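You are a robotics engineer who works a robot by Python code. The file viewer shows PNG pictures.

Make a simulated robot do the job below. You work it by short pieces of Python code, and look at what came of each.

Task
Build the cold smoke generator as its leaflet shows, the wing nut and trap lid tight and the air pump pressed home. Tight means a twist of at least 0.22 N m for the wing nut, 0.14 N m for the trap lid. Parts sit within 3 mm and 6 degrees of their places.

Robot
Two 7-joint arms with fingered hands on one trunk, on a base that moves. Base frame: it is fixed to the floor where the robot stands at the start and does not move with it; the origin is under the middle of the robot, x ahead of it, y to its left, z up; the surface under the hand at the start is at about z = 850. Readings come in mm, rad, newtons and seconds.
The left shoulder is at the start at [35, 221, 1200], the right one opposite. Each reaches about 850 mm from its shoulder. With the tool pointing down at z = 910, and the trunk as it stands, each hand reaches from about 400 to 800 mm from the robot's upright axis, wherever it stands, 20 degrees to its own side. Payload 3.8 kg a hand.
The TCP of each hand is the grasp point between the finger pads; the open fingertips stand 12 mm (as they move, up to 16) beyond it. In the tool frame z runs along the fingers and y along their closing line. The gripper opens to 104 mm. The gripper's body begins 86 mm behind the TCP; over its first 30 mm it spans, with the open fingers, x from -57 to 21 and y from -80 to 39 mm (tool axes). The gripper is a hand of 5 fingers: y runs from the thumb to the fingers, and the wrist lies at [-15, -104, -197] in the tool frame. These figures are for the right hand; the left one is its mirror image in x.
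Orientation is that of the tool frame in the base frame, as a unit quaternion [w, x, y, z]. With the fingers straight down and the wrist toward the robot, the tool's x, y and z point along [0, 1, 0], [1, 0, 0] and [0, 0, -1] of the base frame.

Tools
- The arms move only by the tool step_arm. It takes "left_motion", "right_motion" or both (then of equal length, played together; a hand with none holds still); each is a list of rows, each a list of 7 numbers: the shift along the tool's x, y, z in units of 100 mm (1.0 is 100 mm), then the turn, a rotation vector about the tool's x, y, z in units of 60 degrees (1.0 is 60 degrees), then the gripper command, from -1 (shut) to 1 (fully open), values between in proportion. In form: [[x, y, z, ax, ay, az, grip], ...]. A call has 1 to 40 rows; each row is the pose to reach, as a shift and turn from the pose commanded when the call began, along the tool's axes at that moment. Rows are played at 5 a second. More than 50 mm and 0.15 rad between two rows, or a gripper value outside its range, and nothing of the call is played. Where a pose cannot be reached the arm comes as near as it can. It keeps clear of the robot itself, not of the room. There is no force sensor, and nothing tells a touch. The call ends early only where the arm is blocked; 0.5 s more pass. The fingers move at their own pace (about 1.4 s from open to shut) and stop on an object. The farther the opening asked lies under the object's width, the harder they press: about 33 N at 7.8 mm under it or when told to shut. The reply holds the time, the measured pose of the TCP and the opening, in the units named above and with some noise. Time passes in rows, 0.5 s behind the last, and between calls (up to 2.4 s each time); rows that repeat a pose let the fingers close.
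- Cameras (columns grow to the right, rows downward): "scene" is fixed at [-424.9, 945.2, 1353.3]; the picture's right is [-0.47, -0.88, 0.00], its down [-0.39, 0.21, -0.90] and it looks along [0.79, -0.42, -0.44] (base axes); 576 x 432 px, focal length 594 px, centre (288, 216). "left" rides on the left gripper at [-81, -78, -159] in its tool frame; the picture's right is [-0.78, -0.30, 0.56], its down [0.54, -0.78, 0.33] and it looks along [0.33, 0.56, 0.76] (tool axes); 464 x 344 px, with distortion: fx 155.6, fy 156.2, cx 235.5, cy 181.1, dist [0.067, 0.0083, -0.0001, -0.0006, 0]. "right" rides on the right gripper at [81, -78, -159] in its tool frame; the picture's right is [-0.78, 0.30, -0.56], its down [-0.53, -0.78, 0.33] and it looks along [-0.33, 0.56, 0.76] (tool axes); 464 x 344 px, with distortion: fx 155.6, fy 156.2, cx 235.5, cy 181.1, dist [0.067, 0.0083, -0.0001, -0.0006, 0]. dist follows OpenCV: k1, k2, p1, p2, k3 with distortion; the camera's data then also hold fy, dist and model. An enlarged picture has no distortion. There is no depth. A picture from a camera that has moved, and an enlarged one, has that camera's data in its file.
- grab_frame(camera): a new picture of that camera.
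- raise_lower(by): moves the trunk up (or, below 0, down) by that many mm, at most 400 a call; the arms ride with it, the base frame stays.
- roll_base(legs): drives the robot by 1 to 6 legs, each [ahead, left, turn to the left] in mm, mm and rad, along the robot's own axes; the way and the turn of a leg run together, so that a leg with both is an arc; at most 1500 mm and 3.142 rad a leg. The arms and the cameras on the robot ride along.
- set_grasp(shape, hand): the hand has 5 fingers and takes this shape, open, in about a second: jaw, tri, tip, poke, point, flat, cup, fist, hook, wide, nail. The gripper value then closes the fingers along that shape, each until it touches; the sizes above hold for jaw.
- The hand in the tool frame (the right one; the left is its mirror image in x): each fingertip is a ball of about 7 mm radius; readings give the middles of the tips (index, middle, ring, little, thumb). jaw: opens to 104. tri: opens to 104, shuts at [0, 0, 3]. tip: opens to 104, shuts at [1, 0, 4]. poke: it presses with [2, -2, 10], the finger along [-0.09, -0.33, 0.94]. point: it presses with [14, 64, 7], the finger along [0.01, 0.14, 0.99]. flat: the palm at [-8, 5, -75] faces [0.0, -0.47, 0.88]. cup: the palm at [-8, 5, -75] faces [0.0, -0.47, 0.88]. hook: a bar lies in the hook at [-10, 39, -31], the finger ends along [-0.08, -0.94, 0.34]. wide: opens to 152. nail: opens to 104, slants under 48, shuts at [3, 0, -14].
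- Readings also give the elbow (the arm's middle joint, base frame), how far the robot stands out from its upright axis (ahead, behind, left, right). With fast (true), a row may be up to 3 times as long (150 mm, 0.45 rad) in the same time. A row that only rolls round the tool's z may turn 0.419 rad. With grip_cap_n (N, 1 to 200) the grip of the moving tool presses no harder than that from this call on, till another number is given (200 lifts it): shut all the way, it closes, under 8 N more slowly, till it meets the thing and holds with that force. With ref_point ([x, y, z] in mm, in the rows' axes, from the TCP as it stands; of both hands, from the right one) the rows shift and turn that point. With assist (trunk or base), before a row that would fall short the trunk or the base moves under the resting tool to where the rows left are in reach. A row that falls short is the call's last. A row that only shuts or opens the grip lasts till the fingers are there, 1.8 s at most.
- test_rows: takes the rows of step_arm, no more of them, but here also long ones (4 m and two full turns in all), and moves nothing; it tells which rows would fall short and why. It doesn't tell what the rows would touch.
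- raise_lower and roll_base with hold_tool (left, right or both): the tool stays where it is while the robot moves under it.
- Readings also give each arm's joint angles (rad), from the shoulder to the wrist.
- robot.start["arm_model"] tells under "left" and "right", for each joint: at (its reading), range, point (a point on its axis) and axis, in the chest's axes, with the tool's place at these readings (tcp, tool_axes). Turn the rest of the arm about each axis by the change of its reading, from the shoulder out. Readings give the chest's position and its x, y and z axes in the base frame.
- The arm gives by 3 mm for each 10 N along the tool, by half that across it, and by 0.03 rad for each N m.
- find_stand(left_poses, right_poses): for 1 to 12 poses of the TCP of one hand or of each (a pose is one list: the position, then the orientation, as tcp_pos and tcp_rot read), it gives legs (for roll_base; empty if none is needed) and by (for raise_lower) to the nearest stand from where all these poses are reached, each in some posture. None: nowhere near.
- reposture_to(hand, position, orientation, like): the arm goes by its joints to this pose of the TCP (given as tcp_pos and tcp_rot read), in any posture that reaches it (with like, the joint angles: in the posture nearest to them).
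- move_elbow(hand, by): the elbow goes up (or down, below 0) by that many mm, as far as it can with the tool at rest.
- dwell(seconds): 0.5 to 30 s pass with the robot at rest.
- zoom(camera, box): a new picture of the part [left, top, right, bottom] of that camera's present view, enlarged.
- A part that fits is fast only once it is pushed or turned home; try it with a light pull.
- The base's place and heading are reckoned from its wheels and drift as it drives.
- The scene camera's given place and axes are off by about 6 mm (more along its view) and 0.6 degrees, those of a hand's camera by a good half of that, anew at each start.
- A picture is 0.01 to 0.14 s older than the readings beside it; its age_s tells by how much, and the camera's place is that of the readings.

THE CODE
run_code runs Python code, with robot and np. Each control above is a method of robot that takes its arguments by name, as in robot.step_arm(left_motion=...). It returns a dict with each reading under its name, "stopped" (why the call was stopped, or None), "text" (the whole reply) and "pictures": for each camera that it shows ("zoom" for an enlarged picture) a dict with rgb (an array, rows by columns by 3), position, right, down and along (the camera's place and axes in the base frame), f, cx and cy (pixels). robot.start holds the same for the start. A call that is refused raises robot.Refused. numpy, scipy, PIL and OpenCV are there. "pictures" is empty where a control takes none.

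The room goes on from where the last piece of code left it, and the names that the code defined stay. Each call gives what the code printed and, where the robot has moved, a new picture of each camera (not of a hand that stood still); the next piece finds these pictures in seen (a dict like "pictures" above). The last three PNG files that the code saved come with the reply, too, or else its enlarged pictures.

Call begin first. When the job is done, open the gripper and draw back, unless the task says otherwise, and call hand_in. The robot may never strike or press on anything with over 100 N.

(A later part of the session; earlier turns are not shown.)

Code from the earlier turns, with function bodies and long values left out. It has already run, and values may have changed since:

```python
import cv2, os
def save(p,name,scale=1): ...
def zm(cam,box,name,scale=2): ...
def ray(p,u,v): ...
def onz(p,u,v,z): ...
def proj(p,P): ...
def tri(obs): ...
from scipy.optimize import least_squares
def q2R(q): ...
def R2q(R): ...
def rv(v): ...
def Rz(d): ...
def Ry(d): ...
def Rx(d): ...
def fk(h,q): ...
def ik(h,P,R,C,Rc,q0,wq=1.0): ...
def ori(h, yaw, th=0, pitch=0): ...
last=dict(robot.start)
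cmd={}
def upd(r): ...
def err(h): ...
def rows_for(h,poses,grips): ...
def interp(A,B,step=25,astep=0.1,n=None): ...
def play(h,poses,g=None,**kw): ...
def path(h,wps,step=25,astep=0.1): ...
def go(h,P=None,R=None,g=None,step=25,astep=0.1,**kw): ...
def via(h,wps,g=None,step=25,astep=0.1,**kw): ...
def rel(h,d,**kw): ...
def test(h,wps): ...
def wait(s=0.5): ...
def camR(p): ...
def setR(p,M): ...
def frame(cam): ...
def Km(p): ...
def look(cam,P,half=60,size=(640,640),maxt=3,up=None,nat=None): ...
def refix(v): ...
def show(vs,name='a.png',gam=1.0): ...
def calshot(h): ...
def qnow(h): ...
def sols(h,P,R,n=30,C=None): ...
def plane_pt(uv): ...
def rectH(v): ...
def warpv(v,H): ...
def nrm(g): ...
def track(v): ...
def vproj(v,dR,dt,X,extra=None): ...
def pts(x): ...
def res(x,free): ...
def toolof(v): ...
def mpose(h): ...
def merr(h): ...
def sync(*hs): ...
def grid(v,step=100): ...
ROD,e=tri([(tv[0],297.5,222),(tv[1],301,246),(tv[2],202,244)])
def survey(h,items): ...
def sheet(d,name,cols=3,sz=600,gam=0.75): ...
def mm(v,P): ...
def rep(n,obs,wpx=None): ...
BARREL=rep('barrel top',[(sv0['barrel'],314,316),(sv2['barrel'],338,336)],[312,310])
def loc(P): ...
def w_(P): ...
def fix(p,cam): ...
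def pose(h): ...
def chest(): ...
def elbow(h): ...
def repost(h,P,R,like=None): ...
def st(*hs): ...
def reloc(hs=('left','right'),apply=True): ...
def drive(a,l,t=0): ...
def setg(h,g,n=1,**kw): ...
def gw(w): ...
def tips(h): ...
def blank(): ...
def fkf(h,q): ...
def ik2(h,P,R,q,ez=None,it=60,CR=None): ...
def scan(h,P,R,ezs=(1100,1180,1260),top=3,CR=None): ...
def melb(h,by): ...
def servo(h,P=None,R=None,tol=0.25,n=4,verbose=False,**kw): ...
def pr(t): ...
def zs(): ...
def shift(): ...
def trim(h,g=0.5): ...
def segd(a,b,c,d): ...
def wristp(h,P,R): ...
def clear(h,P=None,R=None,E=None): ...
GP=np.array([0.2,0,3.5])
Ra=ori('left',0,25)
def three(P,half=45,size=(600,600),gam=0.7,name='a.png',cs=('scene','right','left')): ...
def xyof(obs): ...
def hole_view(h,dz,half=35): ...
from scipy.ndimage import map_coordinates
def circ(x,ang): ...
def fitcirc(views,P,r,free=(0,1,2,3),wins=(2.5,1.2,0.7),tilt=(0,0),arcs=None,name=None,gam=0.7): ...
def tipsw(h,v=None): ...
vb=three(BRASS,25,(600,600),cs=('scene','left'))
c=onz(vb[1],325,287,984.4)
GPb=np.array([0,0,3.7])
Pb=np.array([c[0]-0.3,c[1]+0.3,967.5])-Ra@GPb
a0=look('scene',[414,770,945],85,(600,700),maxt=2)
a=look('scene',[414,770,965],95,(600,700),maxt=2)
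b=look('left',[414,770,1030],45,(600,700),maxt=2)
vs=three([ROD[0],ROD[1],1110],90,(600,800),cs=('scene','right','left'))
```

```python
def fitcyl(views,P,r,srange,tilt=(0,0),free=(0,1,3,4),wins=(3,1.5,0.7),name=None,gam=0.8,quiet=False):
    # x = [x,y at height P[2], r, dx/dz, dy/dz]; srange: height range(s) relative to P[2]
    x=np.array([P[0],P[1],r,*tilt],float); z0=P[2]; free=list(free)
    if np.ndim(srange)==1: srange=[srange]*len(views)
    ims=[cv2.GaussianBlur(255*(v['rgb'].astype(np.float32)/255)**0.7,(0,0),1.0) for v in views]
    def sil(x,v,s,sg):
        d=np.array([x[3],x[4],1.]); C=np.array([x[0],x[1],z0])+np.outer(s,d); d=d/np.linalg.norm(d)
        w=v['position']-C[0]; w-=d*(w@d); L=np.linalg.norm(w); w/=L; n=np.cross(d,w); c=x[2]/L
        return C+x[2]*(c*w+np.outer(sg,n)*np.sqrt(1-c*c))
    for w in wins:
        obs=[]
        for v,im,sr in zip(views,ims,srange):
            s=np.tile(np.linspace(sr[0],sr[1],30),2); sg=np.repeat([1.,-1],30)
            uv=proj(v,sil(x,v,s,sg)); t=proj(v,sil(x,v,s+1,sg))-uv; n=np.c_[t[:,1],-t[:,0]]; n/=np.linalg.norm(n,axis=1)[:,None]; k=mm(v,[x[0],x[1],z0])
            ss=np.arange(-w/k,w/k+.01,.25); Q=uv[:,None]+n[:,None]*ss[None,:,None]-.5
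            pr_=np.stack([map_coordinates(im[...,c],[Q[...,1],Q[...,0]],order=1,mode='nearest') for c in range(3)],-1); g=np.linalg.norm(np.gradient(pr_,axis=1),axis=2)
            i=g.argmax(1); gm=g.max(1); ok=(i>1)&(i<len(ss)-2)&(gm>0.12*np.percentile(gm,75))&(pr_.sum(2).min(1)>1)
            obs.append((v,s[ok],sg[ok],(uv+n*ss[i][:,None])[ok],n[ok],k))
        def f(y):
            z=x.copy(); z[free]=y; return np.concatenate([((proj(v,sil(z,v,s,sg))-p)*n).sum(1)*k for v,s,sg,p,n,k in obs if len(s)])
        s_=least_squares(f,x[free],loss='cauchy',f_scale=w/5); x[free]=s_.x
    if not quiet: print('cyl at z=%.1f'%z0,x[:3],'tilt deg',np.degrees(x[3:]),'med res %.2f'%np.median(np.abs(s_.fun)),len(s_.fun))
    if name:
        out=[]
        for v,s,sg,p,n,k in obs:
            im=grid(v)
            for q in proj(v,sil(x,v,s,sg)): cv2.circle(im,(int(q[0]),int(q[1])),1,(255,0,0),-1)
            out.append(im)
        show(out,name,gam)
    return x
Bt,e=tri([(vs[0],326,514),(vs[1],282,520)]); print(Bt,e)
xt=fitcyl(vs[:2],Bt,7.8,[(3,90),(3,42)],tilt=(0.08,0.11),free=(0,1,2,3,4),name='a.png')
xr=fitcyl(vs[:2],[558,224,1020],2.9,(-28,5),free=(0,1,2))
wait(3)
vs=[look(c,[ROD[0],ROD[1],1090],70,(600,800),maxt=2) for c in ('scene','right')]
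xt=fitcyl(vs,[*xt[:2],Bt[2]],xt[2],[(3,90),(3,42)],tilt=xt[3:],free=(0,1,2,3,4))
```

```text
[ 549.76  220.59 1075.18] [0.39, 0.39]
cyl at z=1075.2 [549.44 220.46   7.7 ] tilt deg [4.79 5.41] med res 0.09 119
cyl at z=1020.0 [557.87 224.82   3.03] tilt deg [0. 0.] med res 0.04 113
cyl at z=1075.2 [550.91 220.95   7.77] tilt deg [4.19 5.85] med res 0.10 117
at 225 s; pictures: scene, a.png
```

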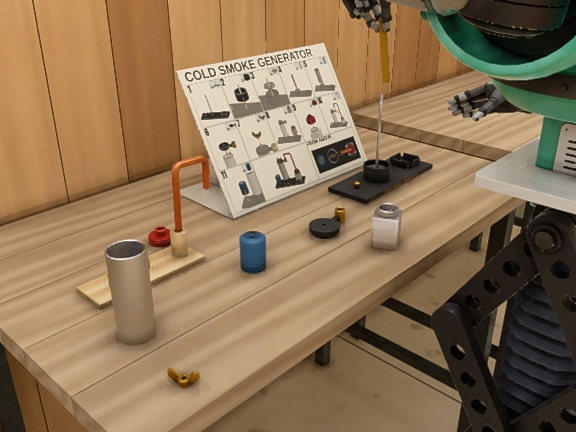

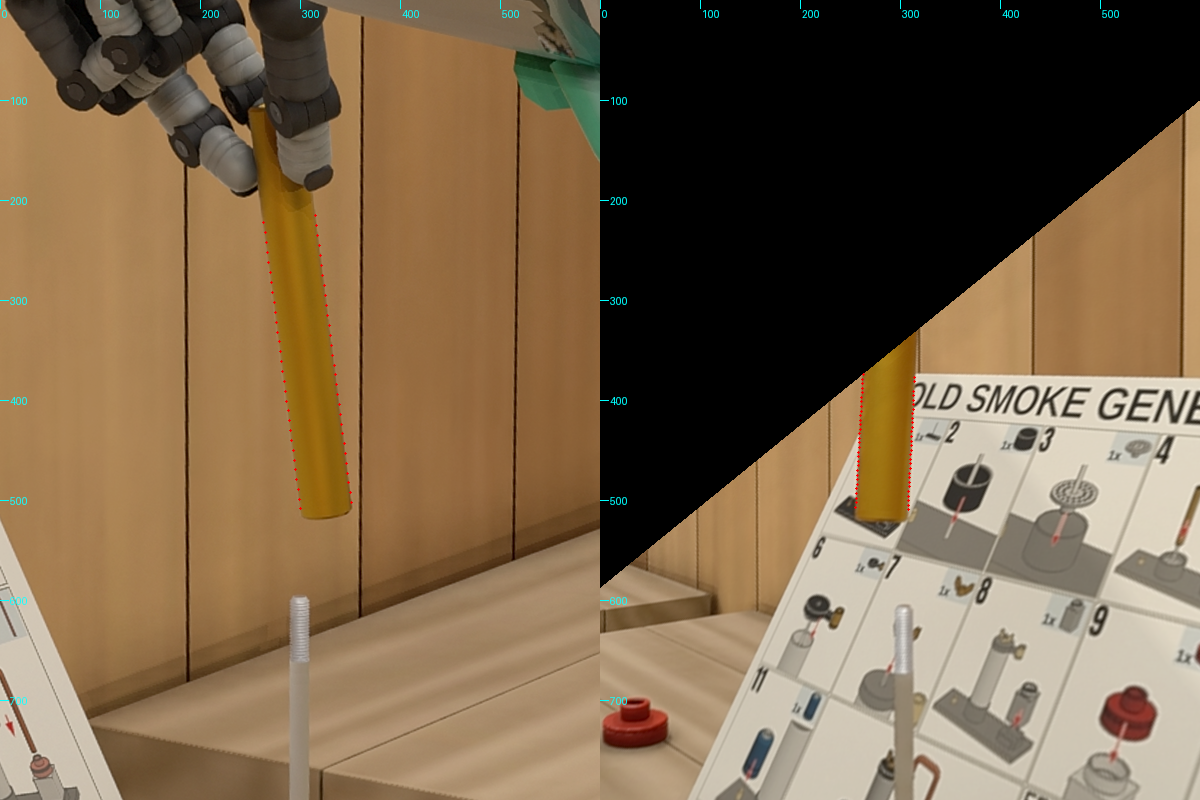

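```python
def upright(tx,ty):
    d=np.array([tx,ty,1.]); d/=np.linalg.norm(d); ax=np.cross(d,[0,0,1.]); s=np.linalg.norm(ax); return rv(ax/max(s,1e-9)*np.arcsin(s))
def meas_tube(name=None):
    global vs,xt
    P,R=cmd['left']; zb=P[2]-112.5; g=P+R@GPb
    vs=[look(c,[ROD[0],ROD[1],1085],65,(600,800),maxt=2) for c in ('scene','right')]
    d=np.array(tl); xt=fitcyl(vs,[g[0]-d[0]*109,g[1]-d[1]*109,zb],7.75,[(3,80),(3,min(80,1112-zb))],tilt=d,wins=(5,3,1.5,.7),name=name)
    return xt
dR=upright(*xt[3:]); R1=dR@cmd['left'][1]
go('left',np.array([557.5,225,1180])-R1@GPb,R1,step=4,astep=0.03); trim('left',.3); tl=(0,0)
for i in range(3):
    meas_tube('a.png'); tl=xt[3:]; wait(1.5)
```

```text
cyl at z=1071.3 [557.25 227.38   7.75] tilt deg [0.3  0.12] med res 0.09 118
cyl at z=1071.3 [555.07 226.98   7.75] tilt deg [1.76 0.01] med res 0.10 117
cyl at z=1071.3 [559.09 217.93   7.75] tilt deg [-0.99  4.77] med res 0.10 120
at 231 s; pictures: scene, left, a.png
```

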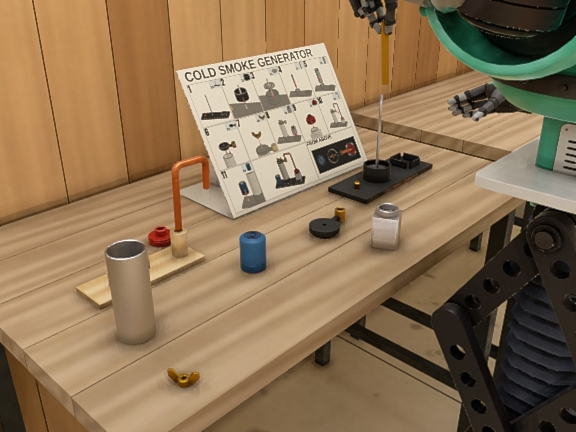

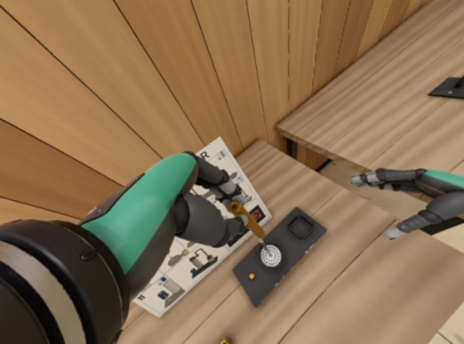

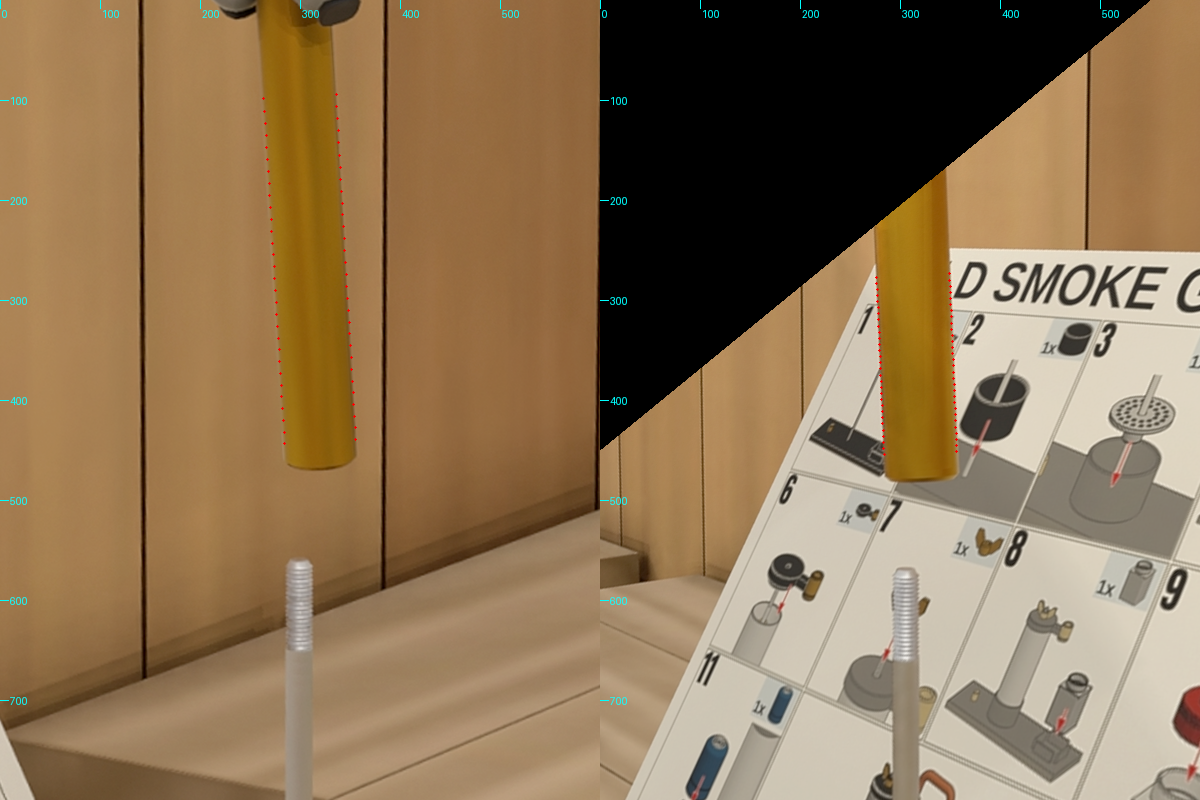

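```python
def qm(tag):
    global tl
    x=meas_tube('a.png'); tl=x[3:]; print('   ',tag,last['left_gripper_width'],tips('left')[[0,1,4]].tolist())
for i in range(3): qm('7N'); wait(0.5)
setg('left',-1,2,grip_cap_n=16)
for i in range(4): qm('16N'); wait(1)
```

```text
cyl at z=1071.3 [557.13 217.93   7.75] tilt deg [0.37 4.65] med res 0.06 117
    7N 8.7 [[-8.0, 10.5, 3.8], [7.6, 8.8, 4.1], [0.1, -13.0, 3.7]]
cyl at z=1071.3 [557.11 217.92   7.75] tilt deg [0.38 4.63] med res 0.06 117
    7N 8.7 [[-8.0, 10.5, 3.8], [7.6, 8.8, 4.1], [0.1, -13.0, 3.7]]
cyl at z=1071.3 [553.44 221.11   7.75] tilt deg [2.43 2.89] med res 0.10 117
    7N 9.2 [[-8.0, 10.5, 3.8], [9.2, 9.4, 4.1], [-0.5, -13.2, 1.2]]
cyl at z=1071.3 [551.53 215.69   7.75] tilt deg [3.92 5.86] med res 0.08 117
    16N 7.1 [[-8.8, 9.6, 4.5], [6.3, 8.7, 3.5], [0.4, -12.3, 1.9]]
cyl at z=1071.3 [552.2  211.85   7.75] tilt deg [3.39 7.62] med res 0.09 116
    16N 6.8 [[-8.6, 8.1, 2.2], [6.3, 8.7, 3.5], [0.4, -12.3, 1.9]]
cyl at z=1071.3 [552.39 212.49   7.75] tilt deg [3.95 7.34] med res 0.07 98
    16N 7.4 [[-8.4, 10.3, 4.4], [10.2, 7.2, 4.4], [-2.0, -11.5, 2.1]]
cyl at z=1071.3 [546.54 217.79   7.75] tilt deg [6.47 5.27] med res 0.11 116
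    16N 5.9 [[-7.8, 9.0, 3.8], [10.2, 7.2, 4.4], [-0.2, -12.2, 2.0]]
at 237 s; pictures: scene, a.png
```

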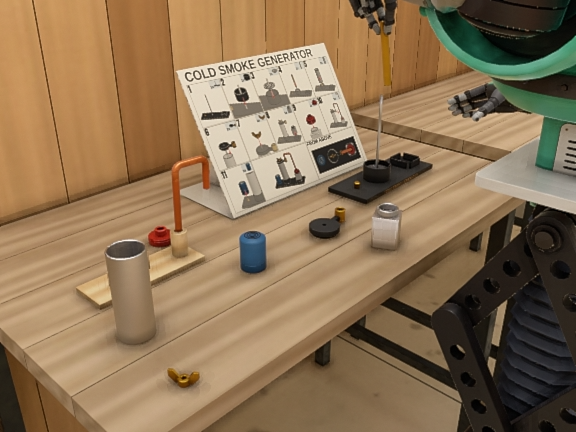

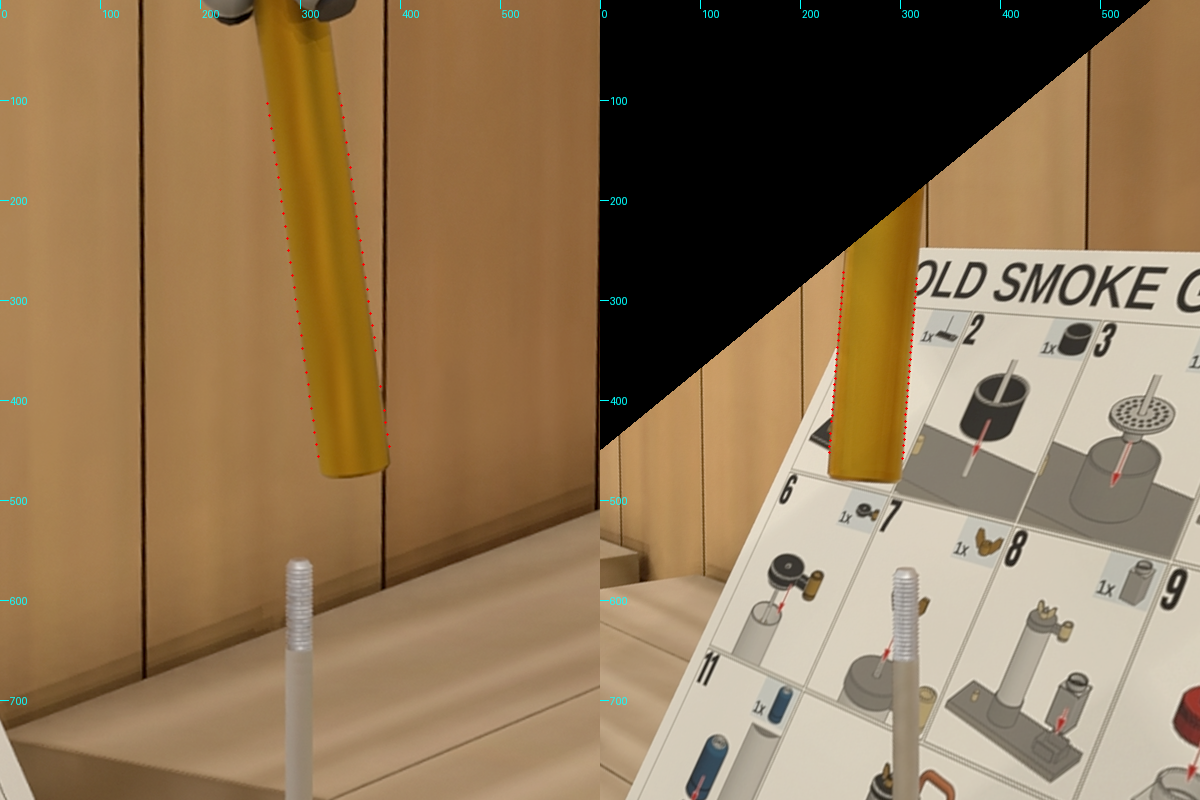

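```python
R1=ori('left',0,2,-2)
go('left',np.array([557.5,225,1183])-R1@GPb,R1,step=4,astep=0.06,grip_cap_n=5); trim('left',.3); st('left')
def gold_bottom():
    vs=[look(c,[ROD[0],ROD[1],1085],65,(600,800),maxt=2) for c in ('scene','right')]; return vs
vs=gold_bottom(); print(last['left_gripper_width'],tips('left')[[0,1,4]].tolist()); wait(1); vs2=gold_bottom(); print(last['left_gripper_width'],tips('left')[[0,1,4]].tolist())
show([grid(v)[:,100:500] for v in vs+vs2],'a.png',.8)
b=look('left',cmd['left'][0],40,(600,600),maxt=2); show(b,'b.png',.8)
```

```text
left [ 558.16  224.66 1186.9 ] err [ 0.37 -0.33  0.15] [ 0.11 -0.09  0.01] w 7.5 elb [ 273.  515. 1385.] q [ 1.8  -0.18 -1.63  1.22  1.27 -1.24  1.16] chest z 1326.1
7.5 [[-8.6, 9.0, 4.3], [8.0, 9.0, 4.0], [0.8, -14.0, 2.5]]
7.6 [[-8.6, 9.0, 4.3], [8.0, 9.0, 4.0], [0.1, -13.4, 3.4]]
at 240 s; pictures: scene, left, a.png, b.png
```

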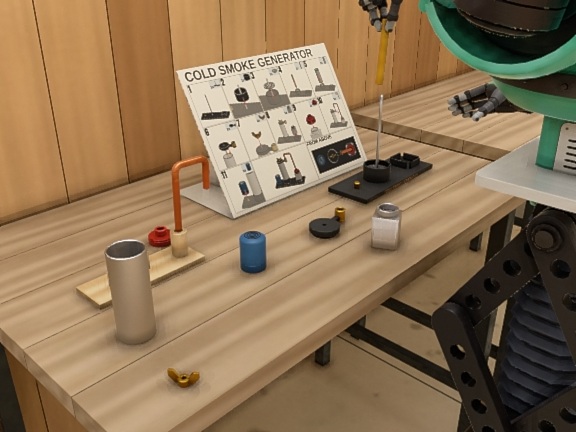

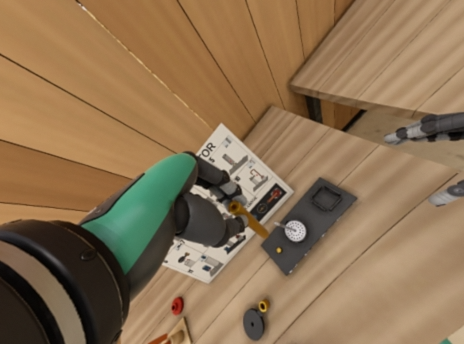

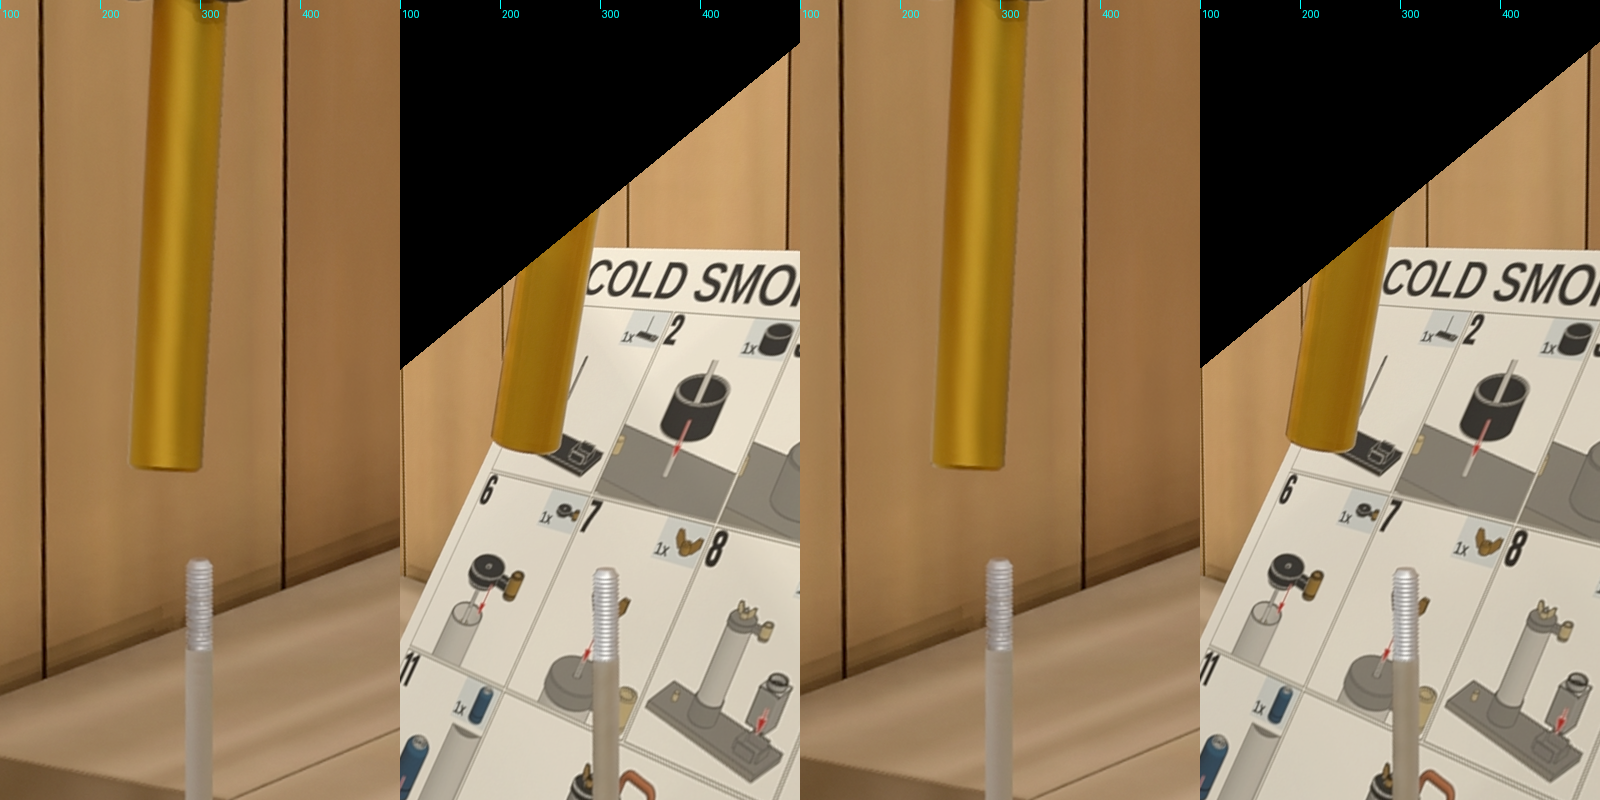

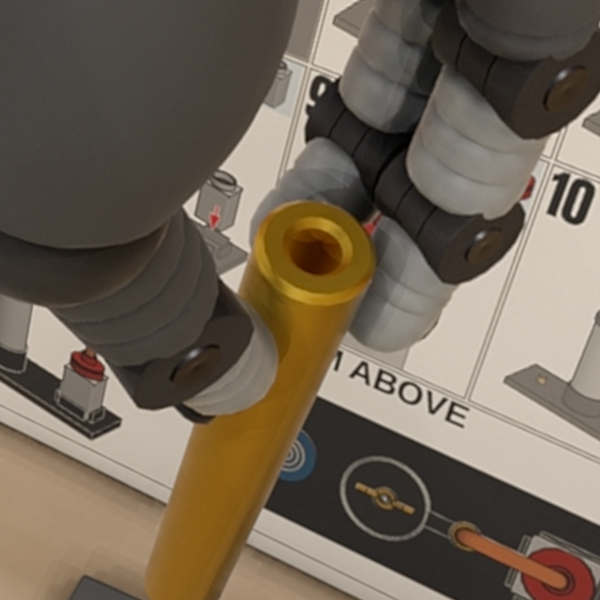

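```python
Bt,e=tri([(vs2[0],268,467),(vs2[1],221,443)]); g=cmd['left'][0]+cmd['left'][1]@GPb; tl=(g-Bt)[:2]/(g-Bt)[2]; print(Bt,e,np.degrees(tl))
xt=fitcyl(vs2,Bt,7.75,[(3,80),(3,35)],tilt=tl,wins=(3,1.5,.7))
R1=upright(*xt[3:])@cmd['left'][1]
go('left',np.array([557.5,224.5,1174])-R1@GPb,R1,step=3,astep=0.04); tl=(0,0)
for i in range(3): qm('5N'); wait(0.5)
```

```text
[ 543.81  242.97 1074.37] [0.62, 0.62] [ 7.3  -9.55]
cyl at z=1074.4 [543.33 243.39   7.75] tilt deg [ 8.   -9.38] med res 0.11 115
cyl at z=1065.1 [555.58 224.67   7.75] tilt deg [ 1.13 -0.18] med res 0.11 117
    5N 7.6 [[-9.4, 10.1, 3.9], [7.6, 8.6, 3.9], [-0.7, -13.9, 3.2]]
cyl at z=1065.1 [554.4  225.46   7.75] tilt deg [ 1.61 -0.62] med res 0.11 118
    5N 7.6 [[-9.4, 10.1, 3.9], [7.6, 8.6, 3.9], [-0.7, -13.9, 3.2]]
cyl at z=1065.1 [554.56 224.88   7.75] tilt deg [ 1.43 -0.16] med res 0.11 118
    5N 7.7 [[-9.4, 10.1, 3.9], [7.6, 8.6, 3.9], [-0.7, -13.9, 3.2]]
at 243 s; pictures: scene, left, a.png
```

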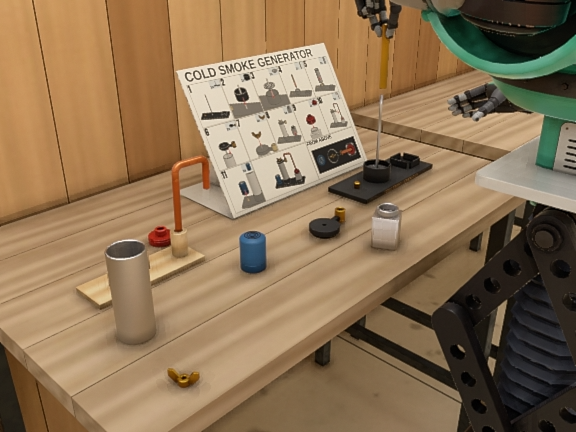

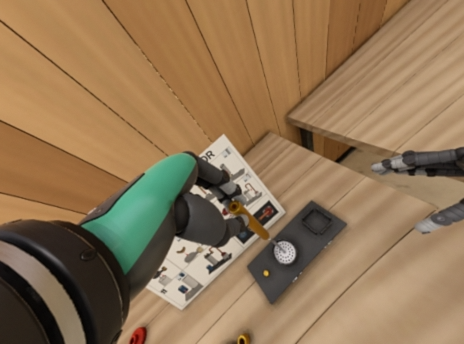

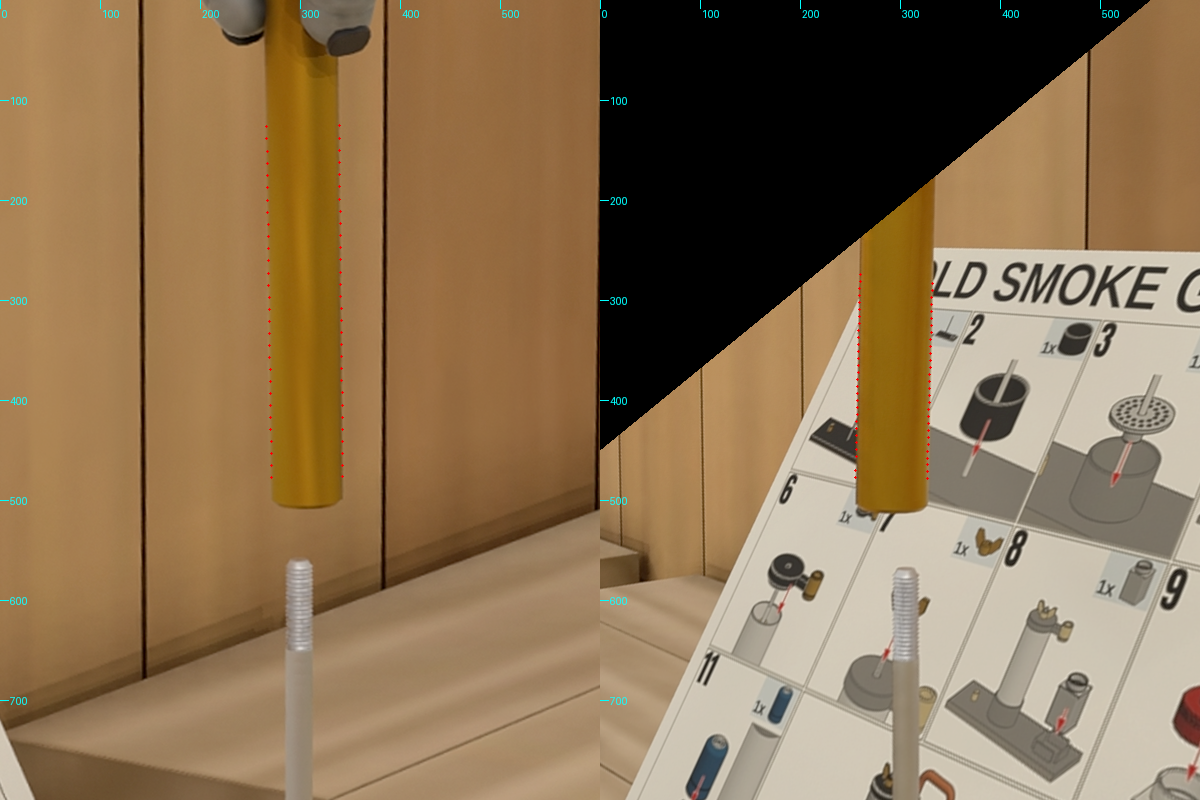

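```python
def meas2(zb,name=None):
    global vs,xt,xr
    vs=[look(c,[ROD[0],ROD[1],1060],48,(600,800),maxt=2) for c in ('scene','right')]
    xr=fitcyl(vs,[557.6,224.7,1020],2.95,(-18,5),free=(0,1),quiet=True)
    xt=fitcyl(vs,[xt[0],xt[1],zb],7.75,[(3,55),(3,50)],tilt=xt[3:],wins=(4,2,.7),name=name); print('  off',xt[:2]-xr[:2]); return xt[:2]-xr[:2]
zb=1061.7; d=meas2(zb)
rel('left',[-d[0],-d[1],-9.5],step=4); zb-=9.5; xt[:2]-=d
for i in range(4):
    d=meas2(zb,'a.png')
    if np.linalg.norm(d)<0.9: break
    rel('left',[-d[0]*.8,-d[1]*.8,0]); xt[:2]-=d*.8
if np.linalg.norm(d)<0.9:
    rel('left',[0,0,-9],step=2.5); zb-=9; d=meas2(zb,'b.png'); st('left')
```

```text
cyl at z=1061.7 [554.47 224.86   7.75] tilt deg [ 1.44 -0.26] med res 0.10 119
  off [-3.48  0.17]
cyl at z=1052.2 [558.55 224.39   7.75] tilt deg [ 1.38 -0.22] med res 0.11 116
  off [ 0.52 -0.26]
cyl at z=1043.2 [558.18 224.15   7.75] tilt deg [ 1.05 -0.04] med res 0.10 116
  off [ 0.14 -0.47]
left [ 558.87  224.22 1157.45] err [-1.73 -0.83 -1.66] [-0.2   0.38 -0.14] w 8.5 elb [ 268.  563. 1352.] q [ 1.66 -0.03 -1.62  1.45  1.   -1.1   1.37] chest z 1326.3
at 245 s; pictures: scene, left, a.png, b.png
```

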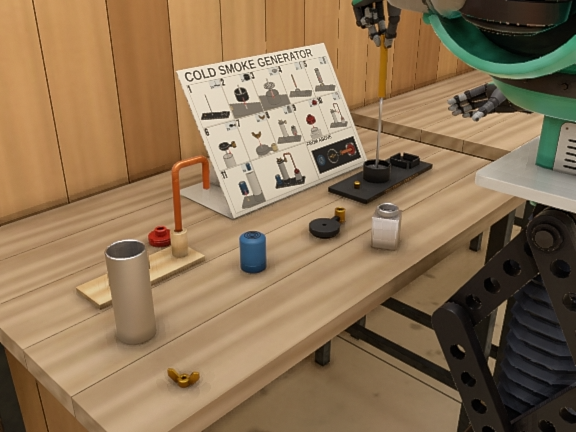

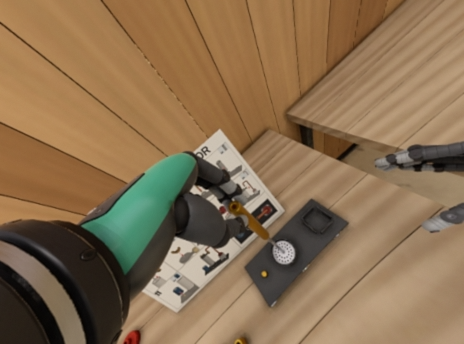

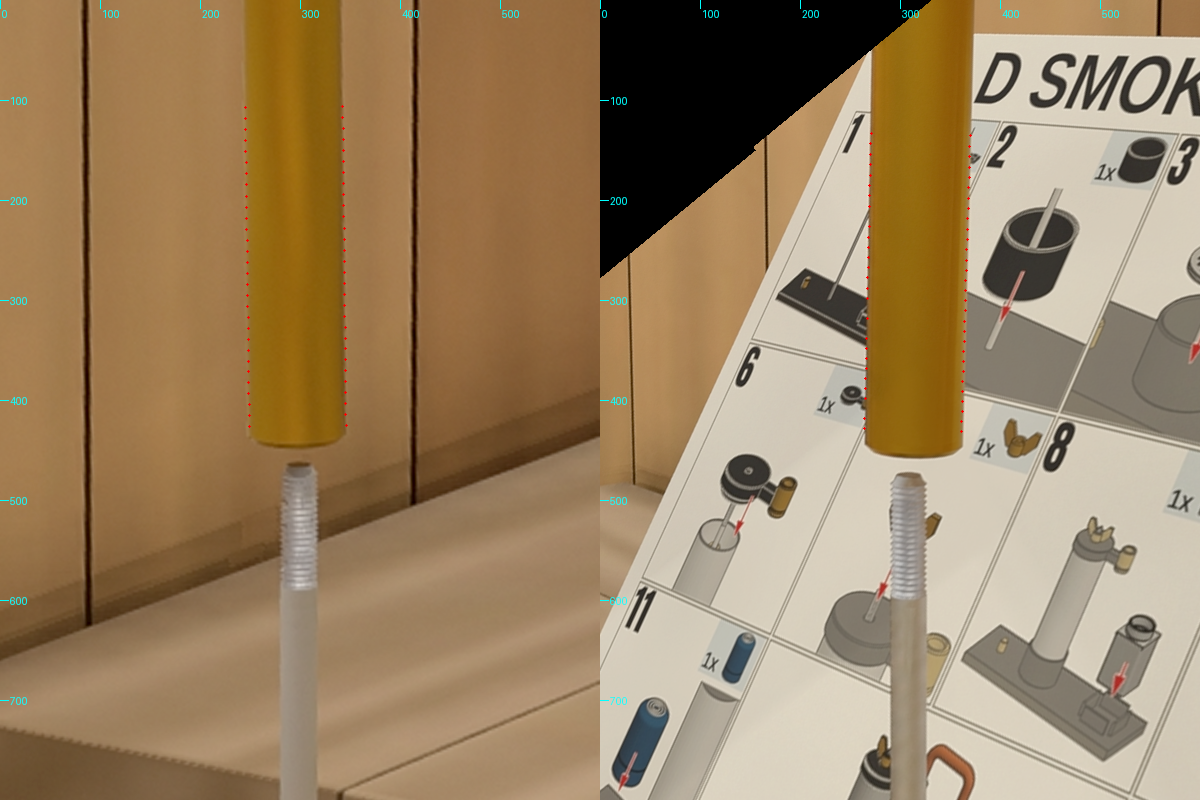

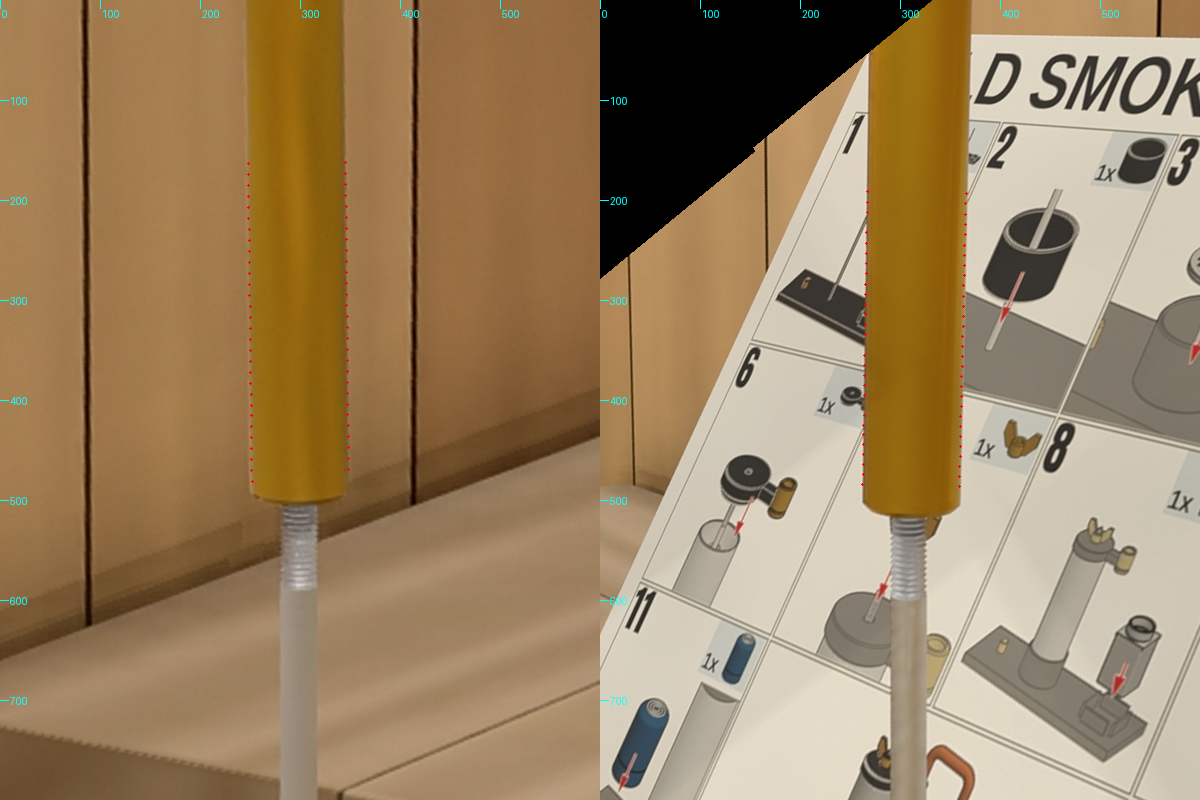

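```python
rel('left',[-2.0,0.5,-20],step=4); rel('left',[0,0,-60],step=7); st('left')
vs=[look(c,[ROD[0],ROD[1],990],75,(500,800),maxt=2) for c in ('scene','right')]
xt=fitcyl(vs,[558,224.7,965],7.75,(3,80)); xr=fitcyl(vs,[557.6,224.7,930],2.95,(-20,20),free=(0,1))
rel('left',[0,0,-68],step=7); st('left')
vs2=[look(c,[ROD[0],ROD[1],960],75,(500,800),maxt=2) for c in ('scene','right')]
xt=fitcyl(vs2,[558,224.7,910],7.75,(3,70))
show([grid(v) for v in vs2],'a.png',.8)
```

```text
left [ 556.83  225.1  1078.69] err [-1.77 -0.45 -0.42] [-0.19  0.29 -0.17] w 8.5 elb [ 269.  560. 1287.] q [ 1.46 -0.03 -1.64  1.44  0.79 -1.07  1.4 ] chest z 1323.2
cyl at z=965.0 [557.44 224.77   7.75] tilt deg [0.17 0.17] med res 0.14 113
cyl at z=930.0 [557.99 224.78   2.95] tilt deg [0. 0.] med res 0.09 115
left [ 557.2   224.5  1010.07] err [-1.4  -1.05 -1.04] [-0.07  0.36 -0.12] w 8.6 elb [ 257.  551. 1230.] q [ 1.25 -0.04 -1.61  1.36  0.59 -1.02  1.36] chest z 1326.0
cyl at z=910.0 [557.4  224.88   7.75] tilt deg [0.37 0.51] med res 0.11 117
at 251 s; pictures: scene, left, a.png
```

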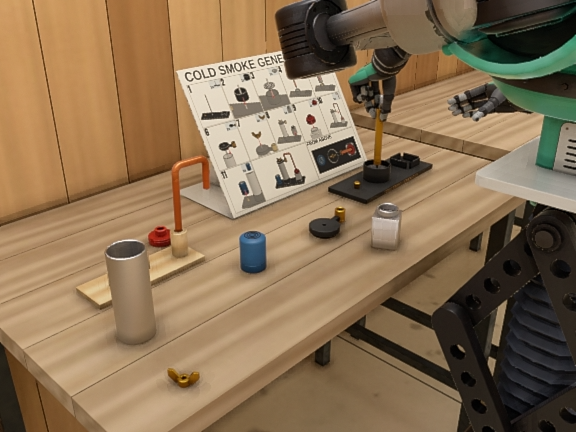

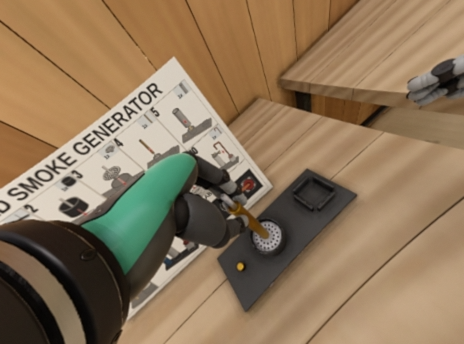

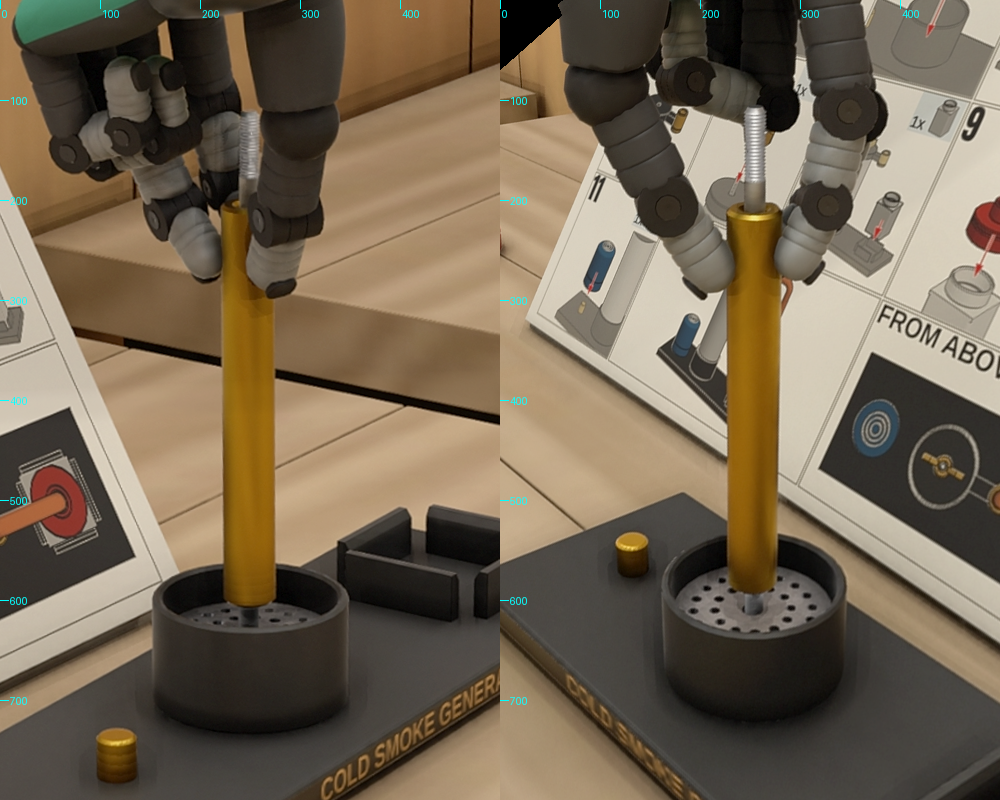

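```python
rel('left',[0.5,0,-9.3],step=3); st('left')
setg('left',gw(45),2); rel('left',[0,0,110],step=18); trim('left',.5)
vs2=[look(c,[ROD[0],ROD[1],960],75,(500,800),maxt=2) for c in ('scene','right')]; show([grid(v) for v in vs2],'a.png',.8)
Rb=ori('left',30,0); Rd=ori('left',-8,0)
Pba=np.array([BARREL[0],BARREL[1],1030])
wp=[([480,420,1130],ori('left',5,5)),([340,720,1130],Rb),(Pba+[0,0,80],Rb),(Pba,Rb)]
print(test('left',wp+[(Pba-[0,0,65],Rb)]))
```

```text
left [ 556.62  225.47 1001.57] err [-2.48 -0.07 -0.24] [-0.09  0.3  -0.05] w 8.3 elb [ 256.  553. 1225.] q [ 1.24 -0.05 -1.62  1.34  0.58 -1.01  1.37] chest z 1326.0
every row is in reach
left fingertips at the last pose, as now bent (base frame): [[294.0, 835.0, 961.0], [286.0, 851.0, 961.0], [246.0, 847.0, 1020.0], [240.0, 856.0, 1027.0], [239.0, 813.0, 962.0]]
at 256 s; pictures: scene, left, a.png
```

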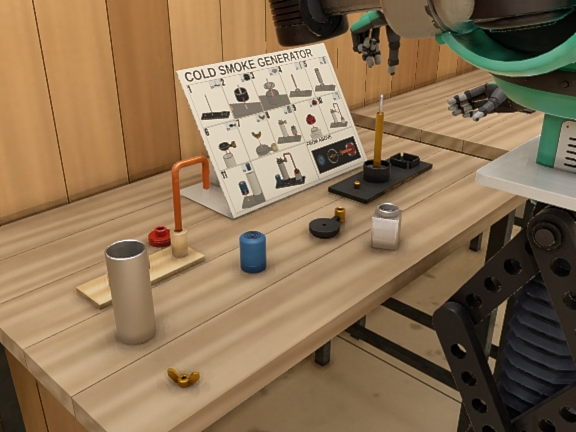

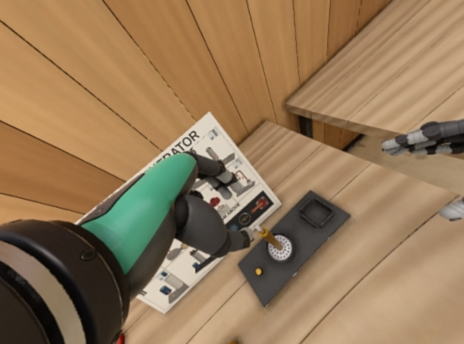

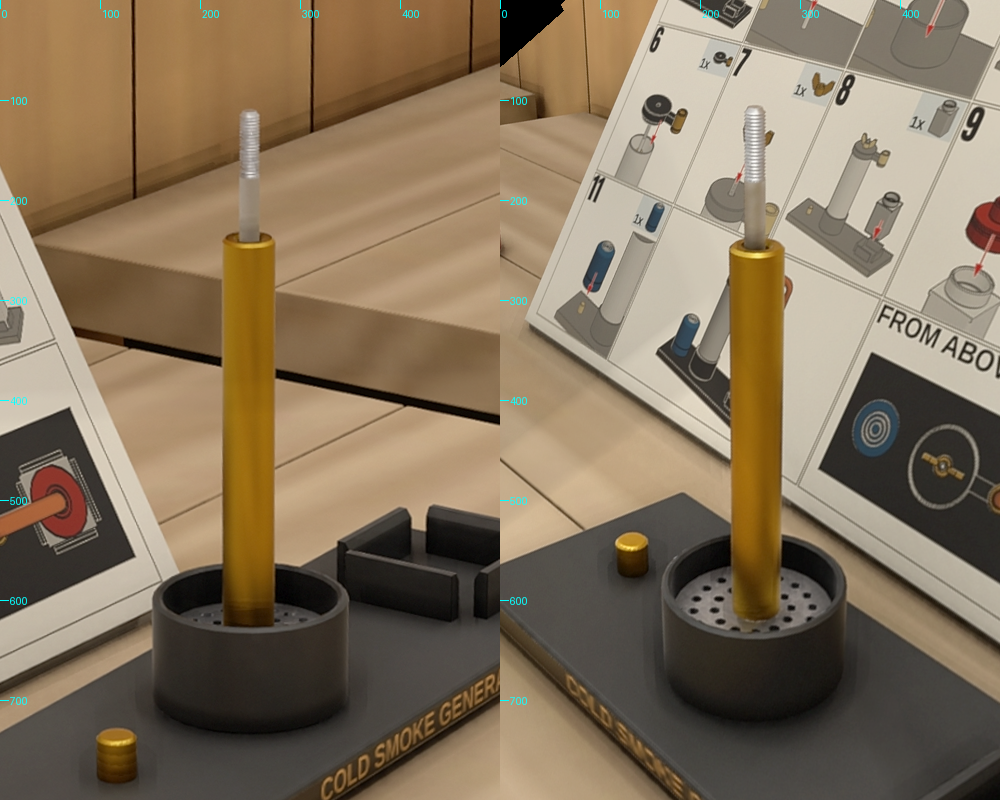

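```python
via('left',wp,g=gw(85),step=22); trim('left',.5); st('left'); clear('left',Pba-[0,0,60])
vb=[look(c,BARREL,45,(600,600),maxt=2) for c in ('scene','left')]
xb=fitcirc([vb[1]],BARREL,26.2,free=(0,1),arcs=[(70,180)],name='a.png'); show(grid(vb[0]),'b.png')
```

```text
left [ 263.79  825.95 1031.35] err [-0.48 -0.6   0.67] [-0.11 -0.05 -0.18] w 87.0 elb [-143.  762. 1339.] q [ 1.18  1.79 -1.51  2.13  0.99 -0.72  0.81] chest z 1323.7
clearance [('cam-barrel', 126), ('fore-barrel', 142), ('cam-pipe1', 193), ('cam-pipe2', 193)]
circle [263.3  824.79 983.55  26.2 ] tilt [0. 0.] med res 0.14 39
at 264 s; pictures: scene, left, a.png, b.png
```

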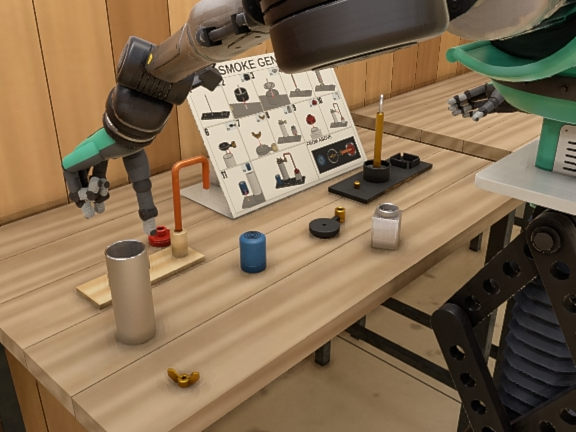

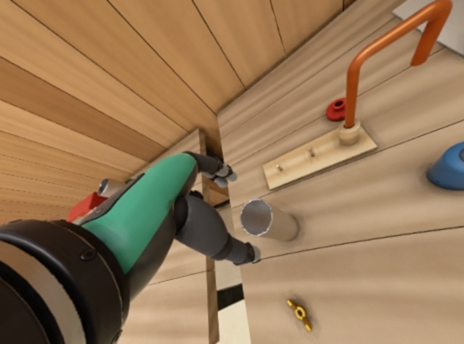

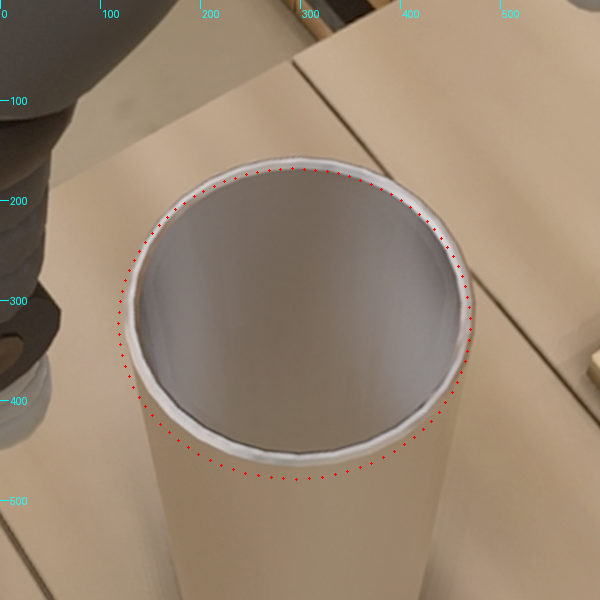

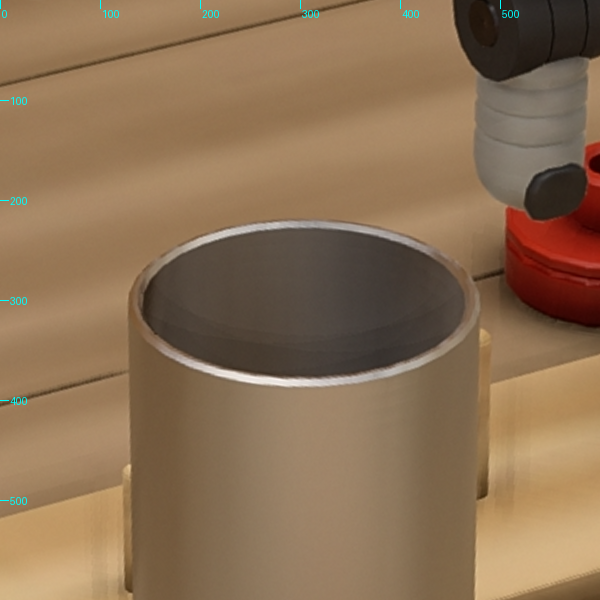

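```python
c=onz(vb[1],300,303,983.5); print(c)
Pba=np.array([c[0],c[1],969.5])-Rb@GP
go('left',Pba,Rb,step=9); st('left')
setg('left',gw(60)); setg('left',-1,2,grip_cap_n=9); print(last['left_gripper_width'],tips('left')[[0,1,4]].tolist())
rel('left',[0,0,25],step=5); st('left')
a=look('scene',[265,827,950],85,(600,800),maxt=2); b=look('left',cmd['left'][0],50,(600,800),maxt=2); show([grid(a),grid(b)],'a.png',0.8)
```

```text
[264.63 826.67 983.5 ]
left [263.98 828.32 971.92] err [-0.76  1.82 -1.08] [-0.21 -0.04  0.19] w 87.0 elb [-122.  774. 1327.] q [ 1.1   1.7  -1.61  2.05  0.78 -0.61  0.99] chest z 1323.7
46.6 [[-9.4, 30.3, 3.4], [7.6, 29.0, 4.6], [-0.3, -32.4, 3.2]]
left [264.11 827.16 995.59] err [-0.62  0.66 -2.41] [-0.15  0.03  0.17] w 46.3 elb [-132.  767. 1334.] q [ 1.12  1.74 -1.56  2.09  0.86 -0.65  0.92] chest z 1323.7
at 270 s; pictures: scene, left, a.png
```

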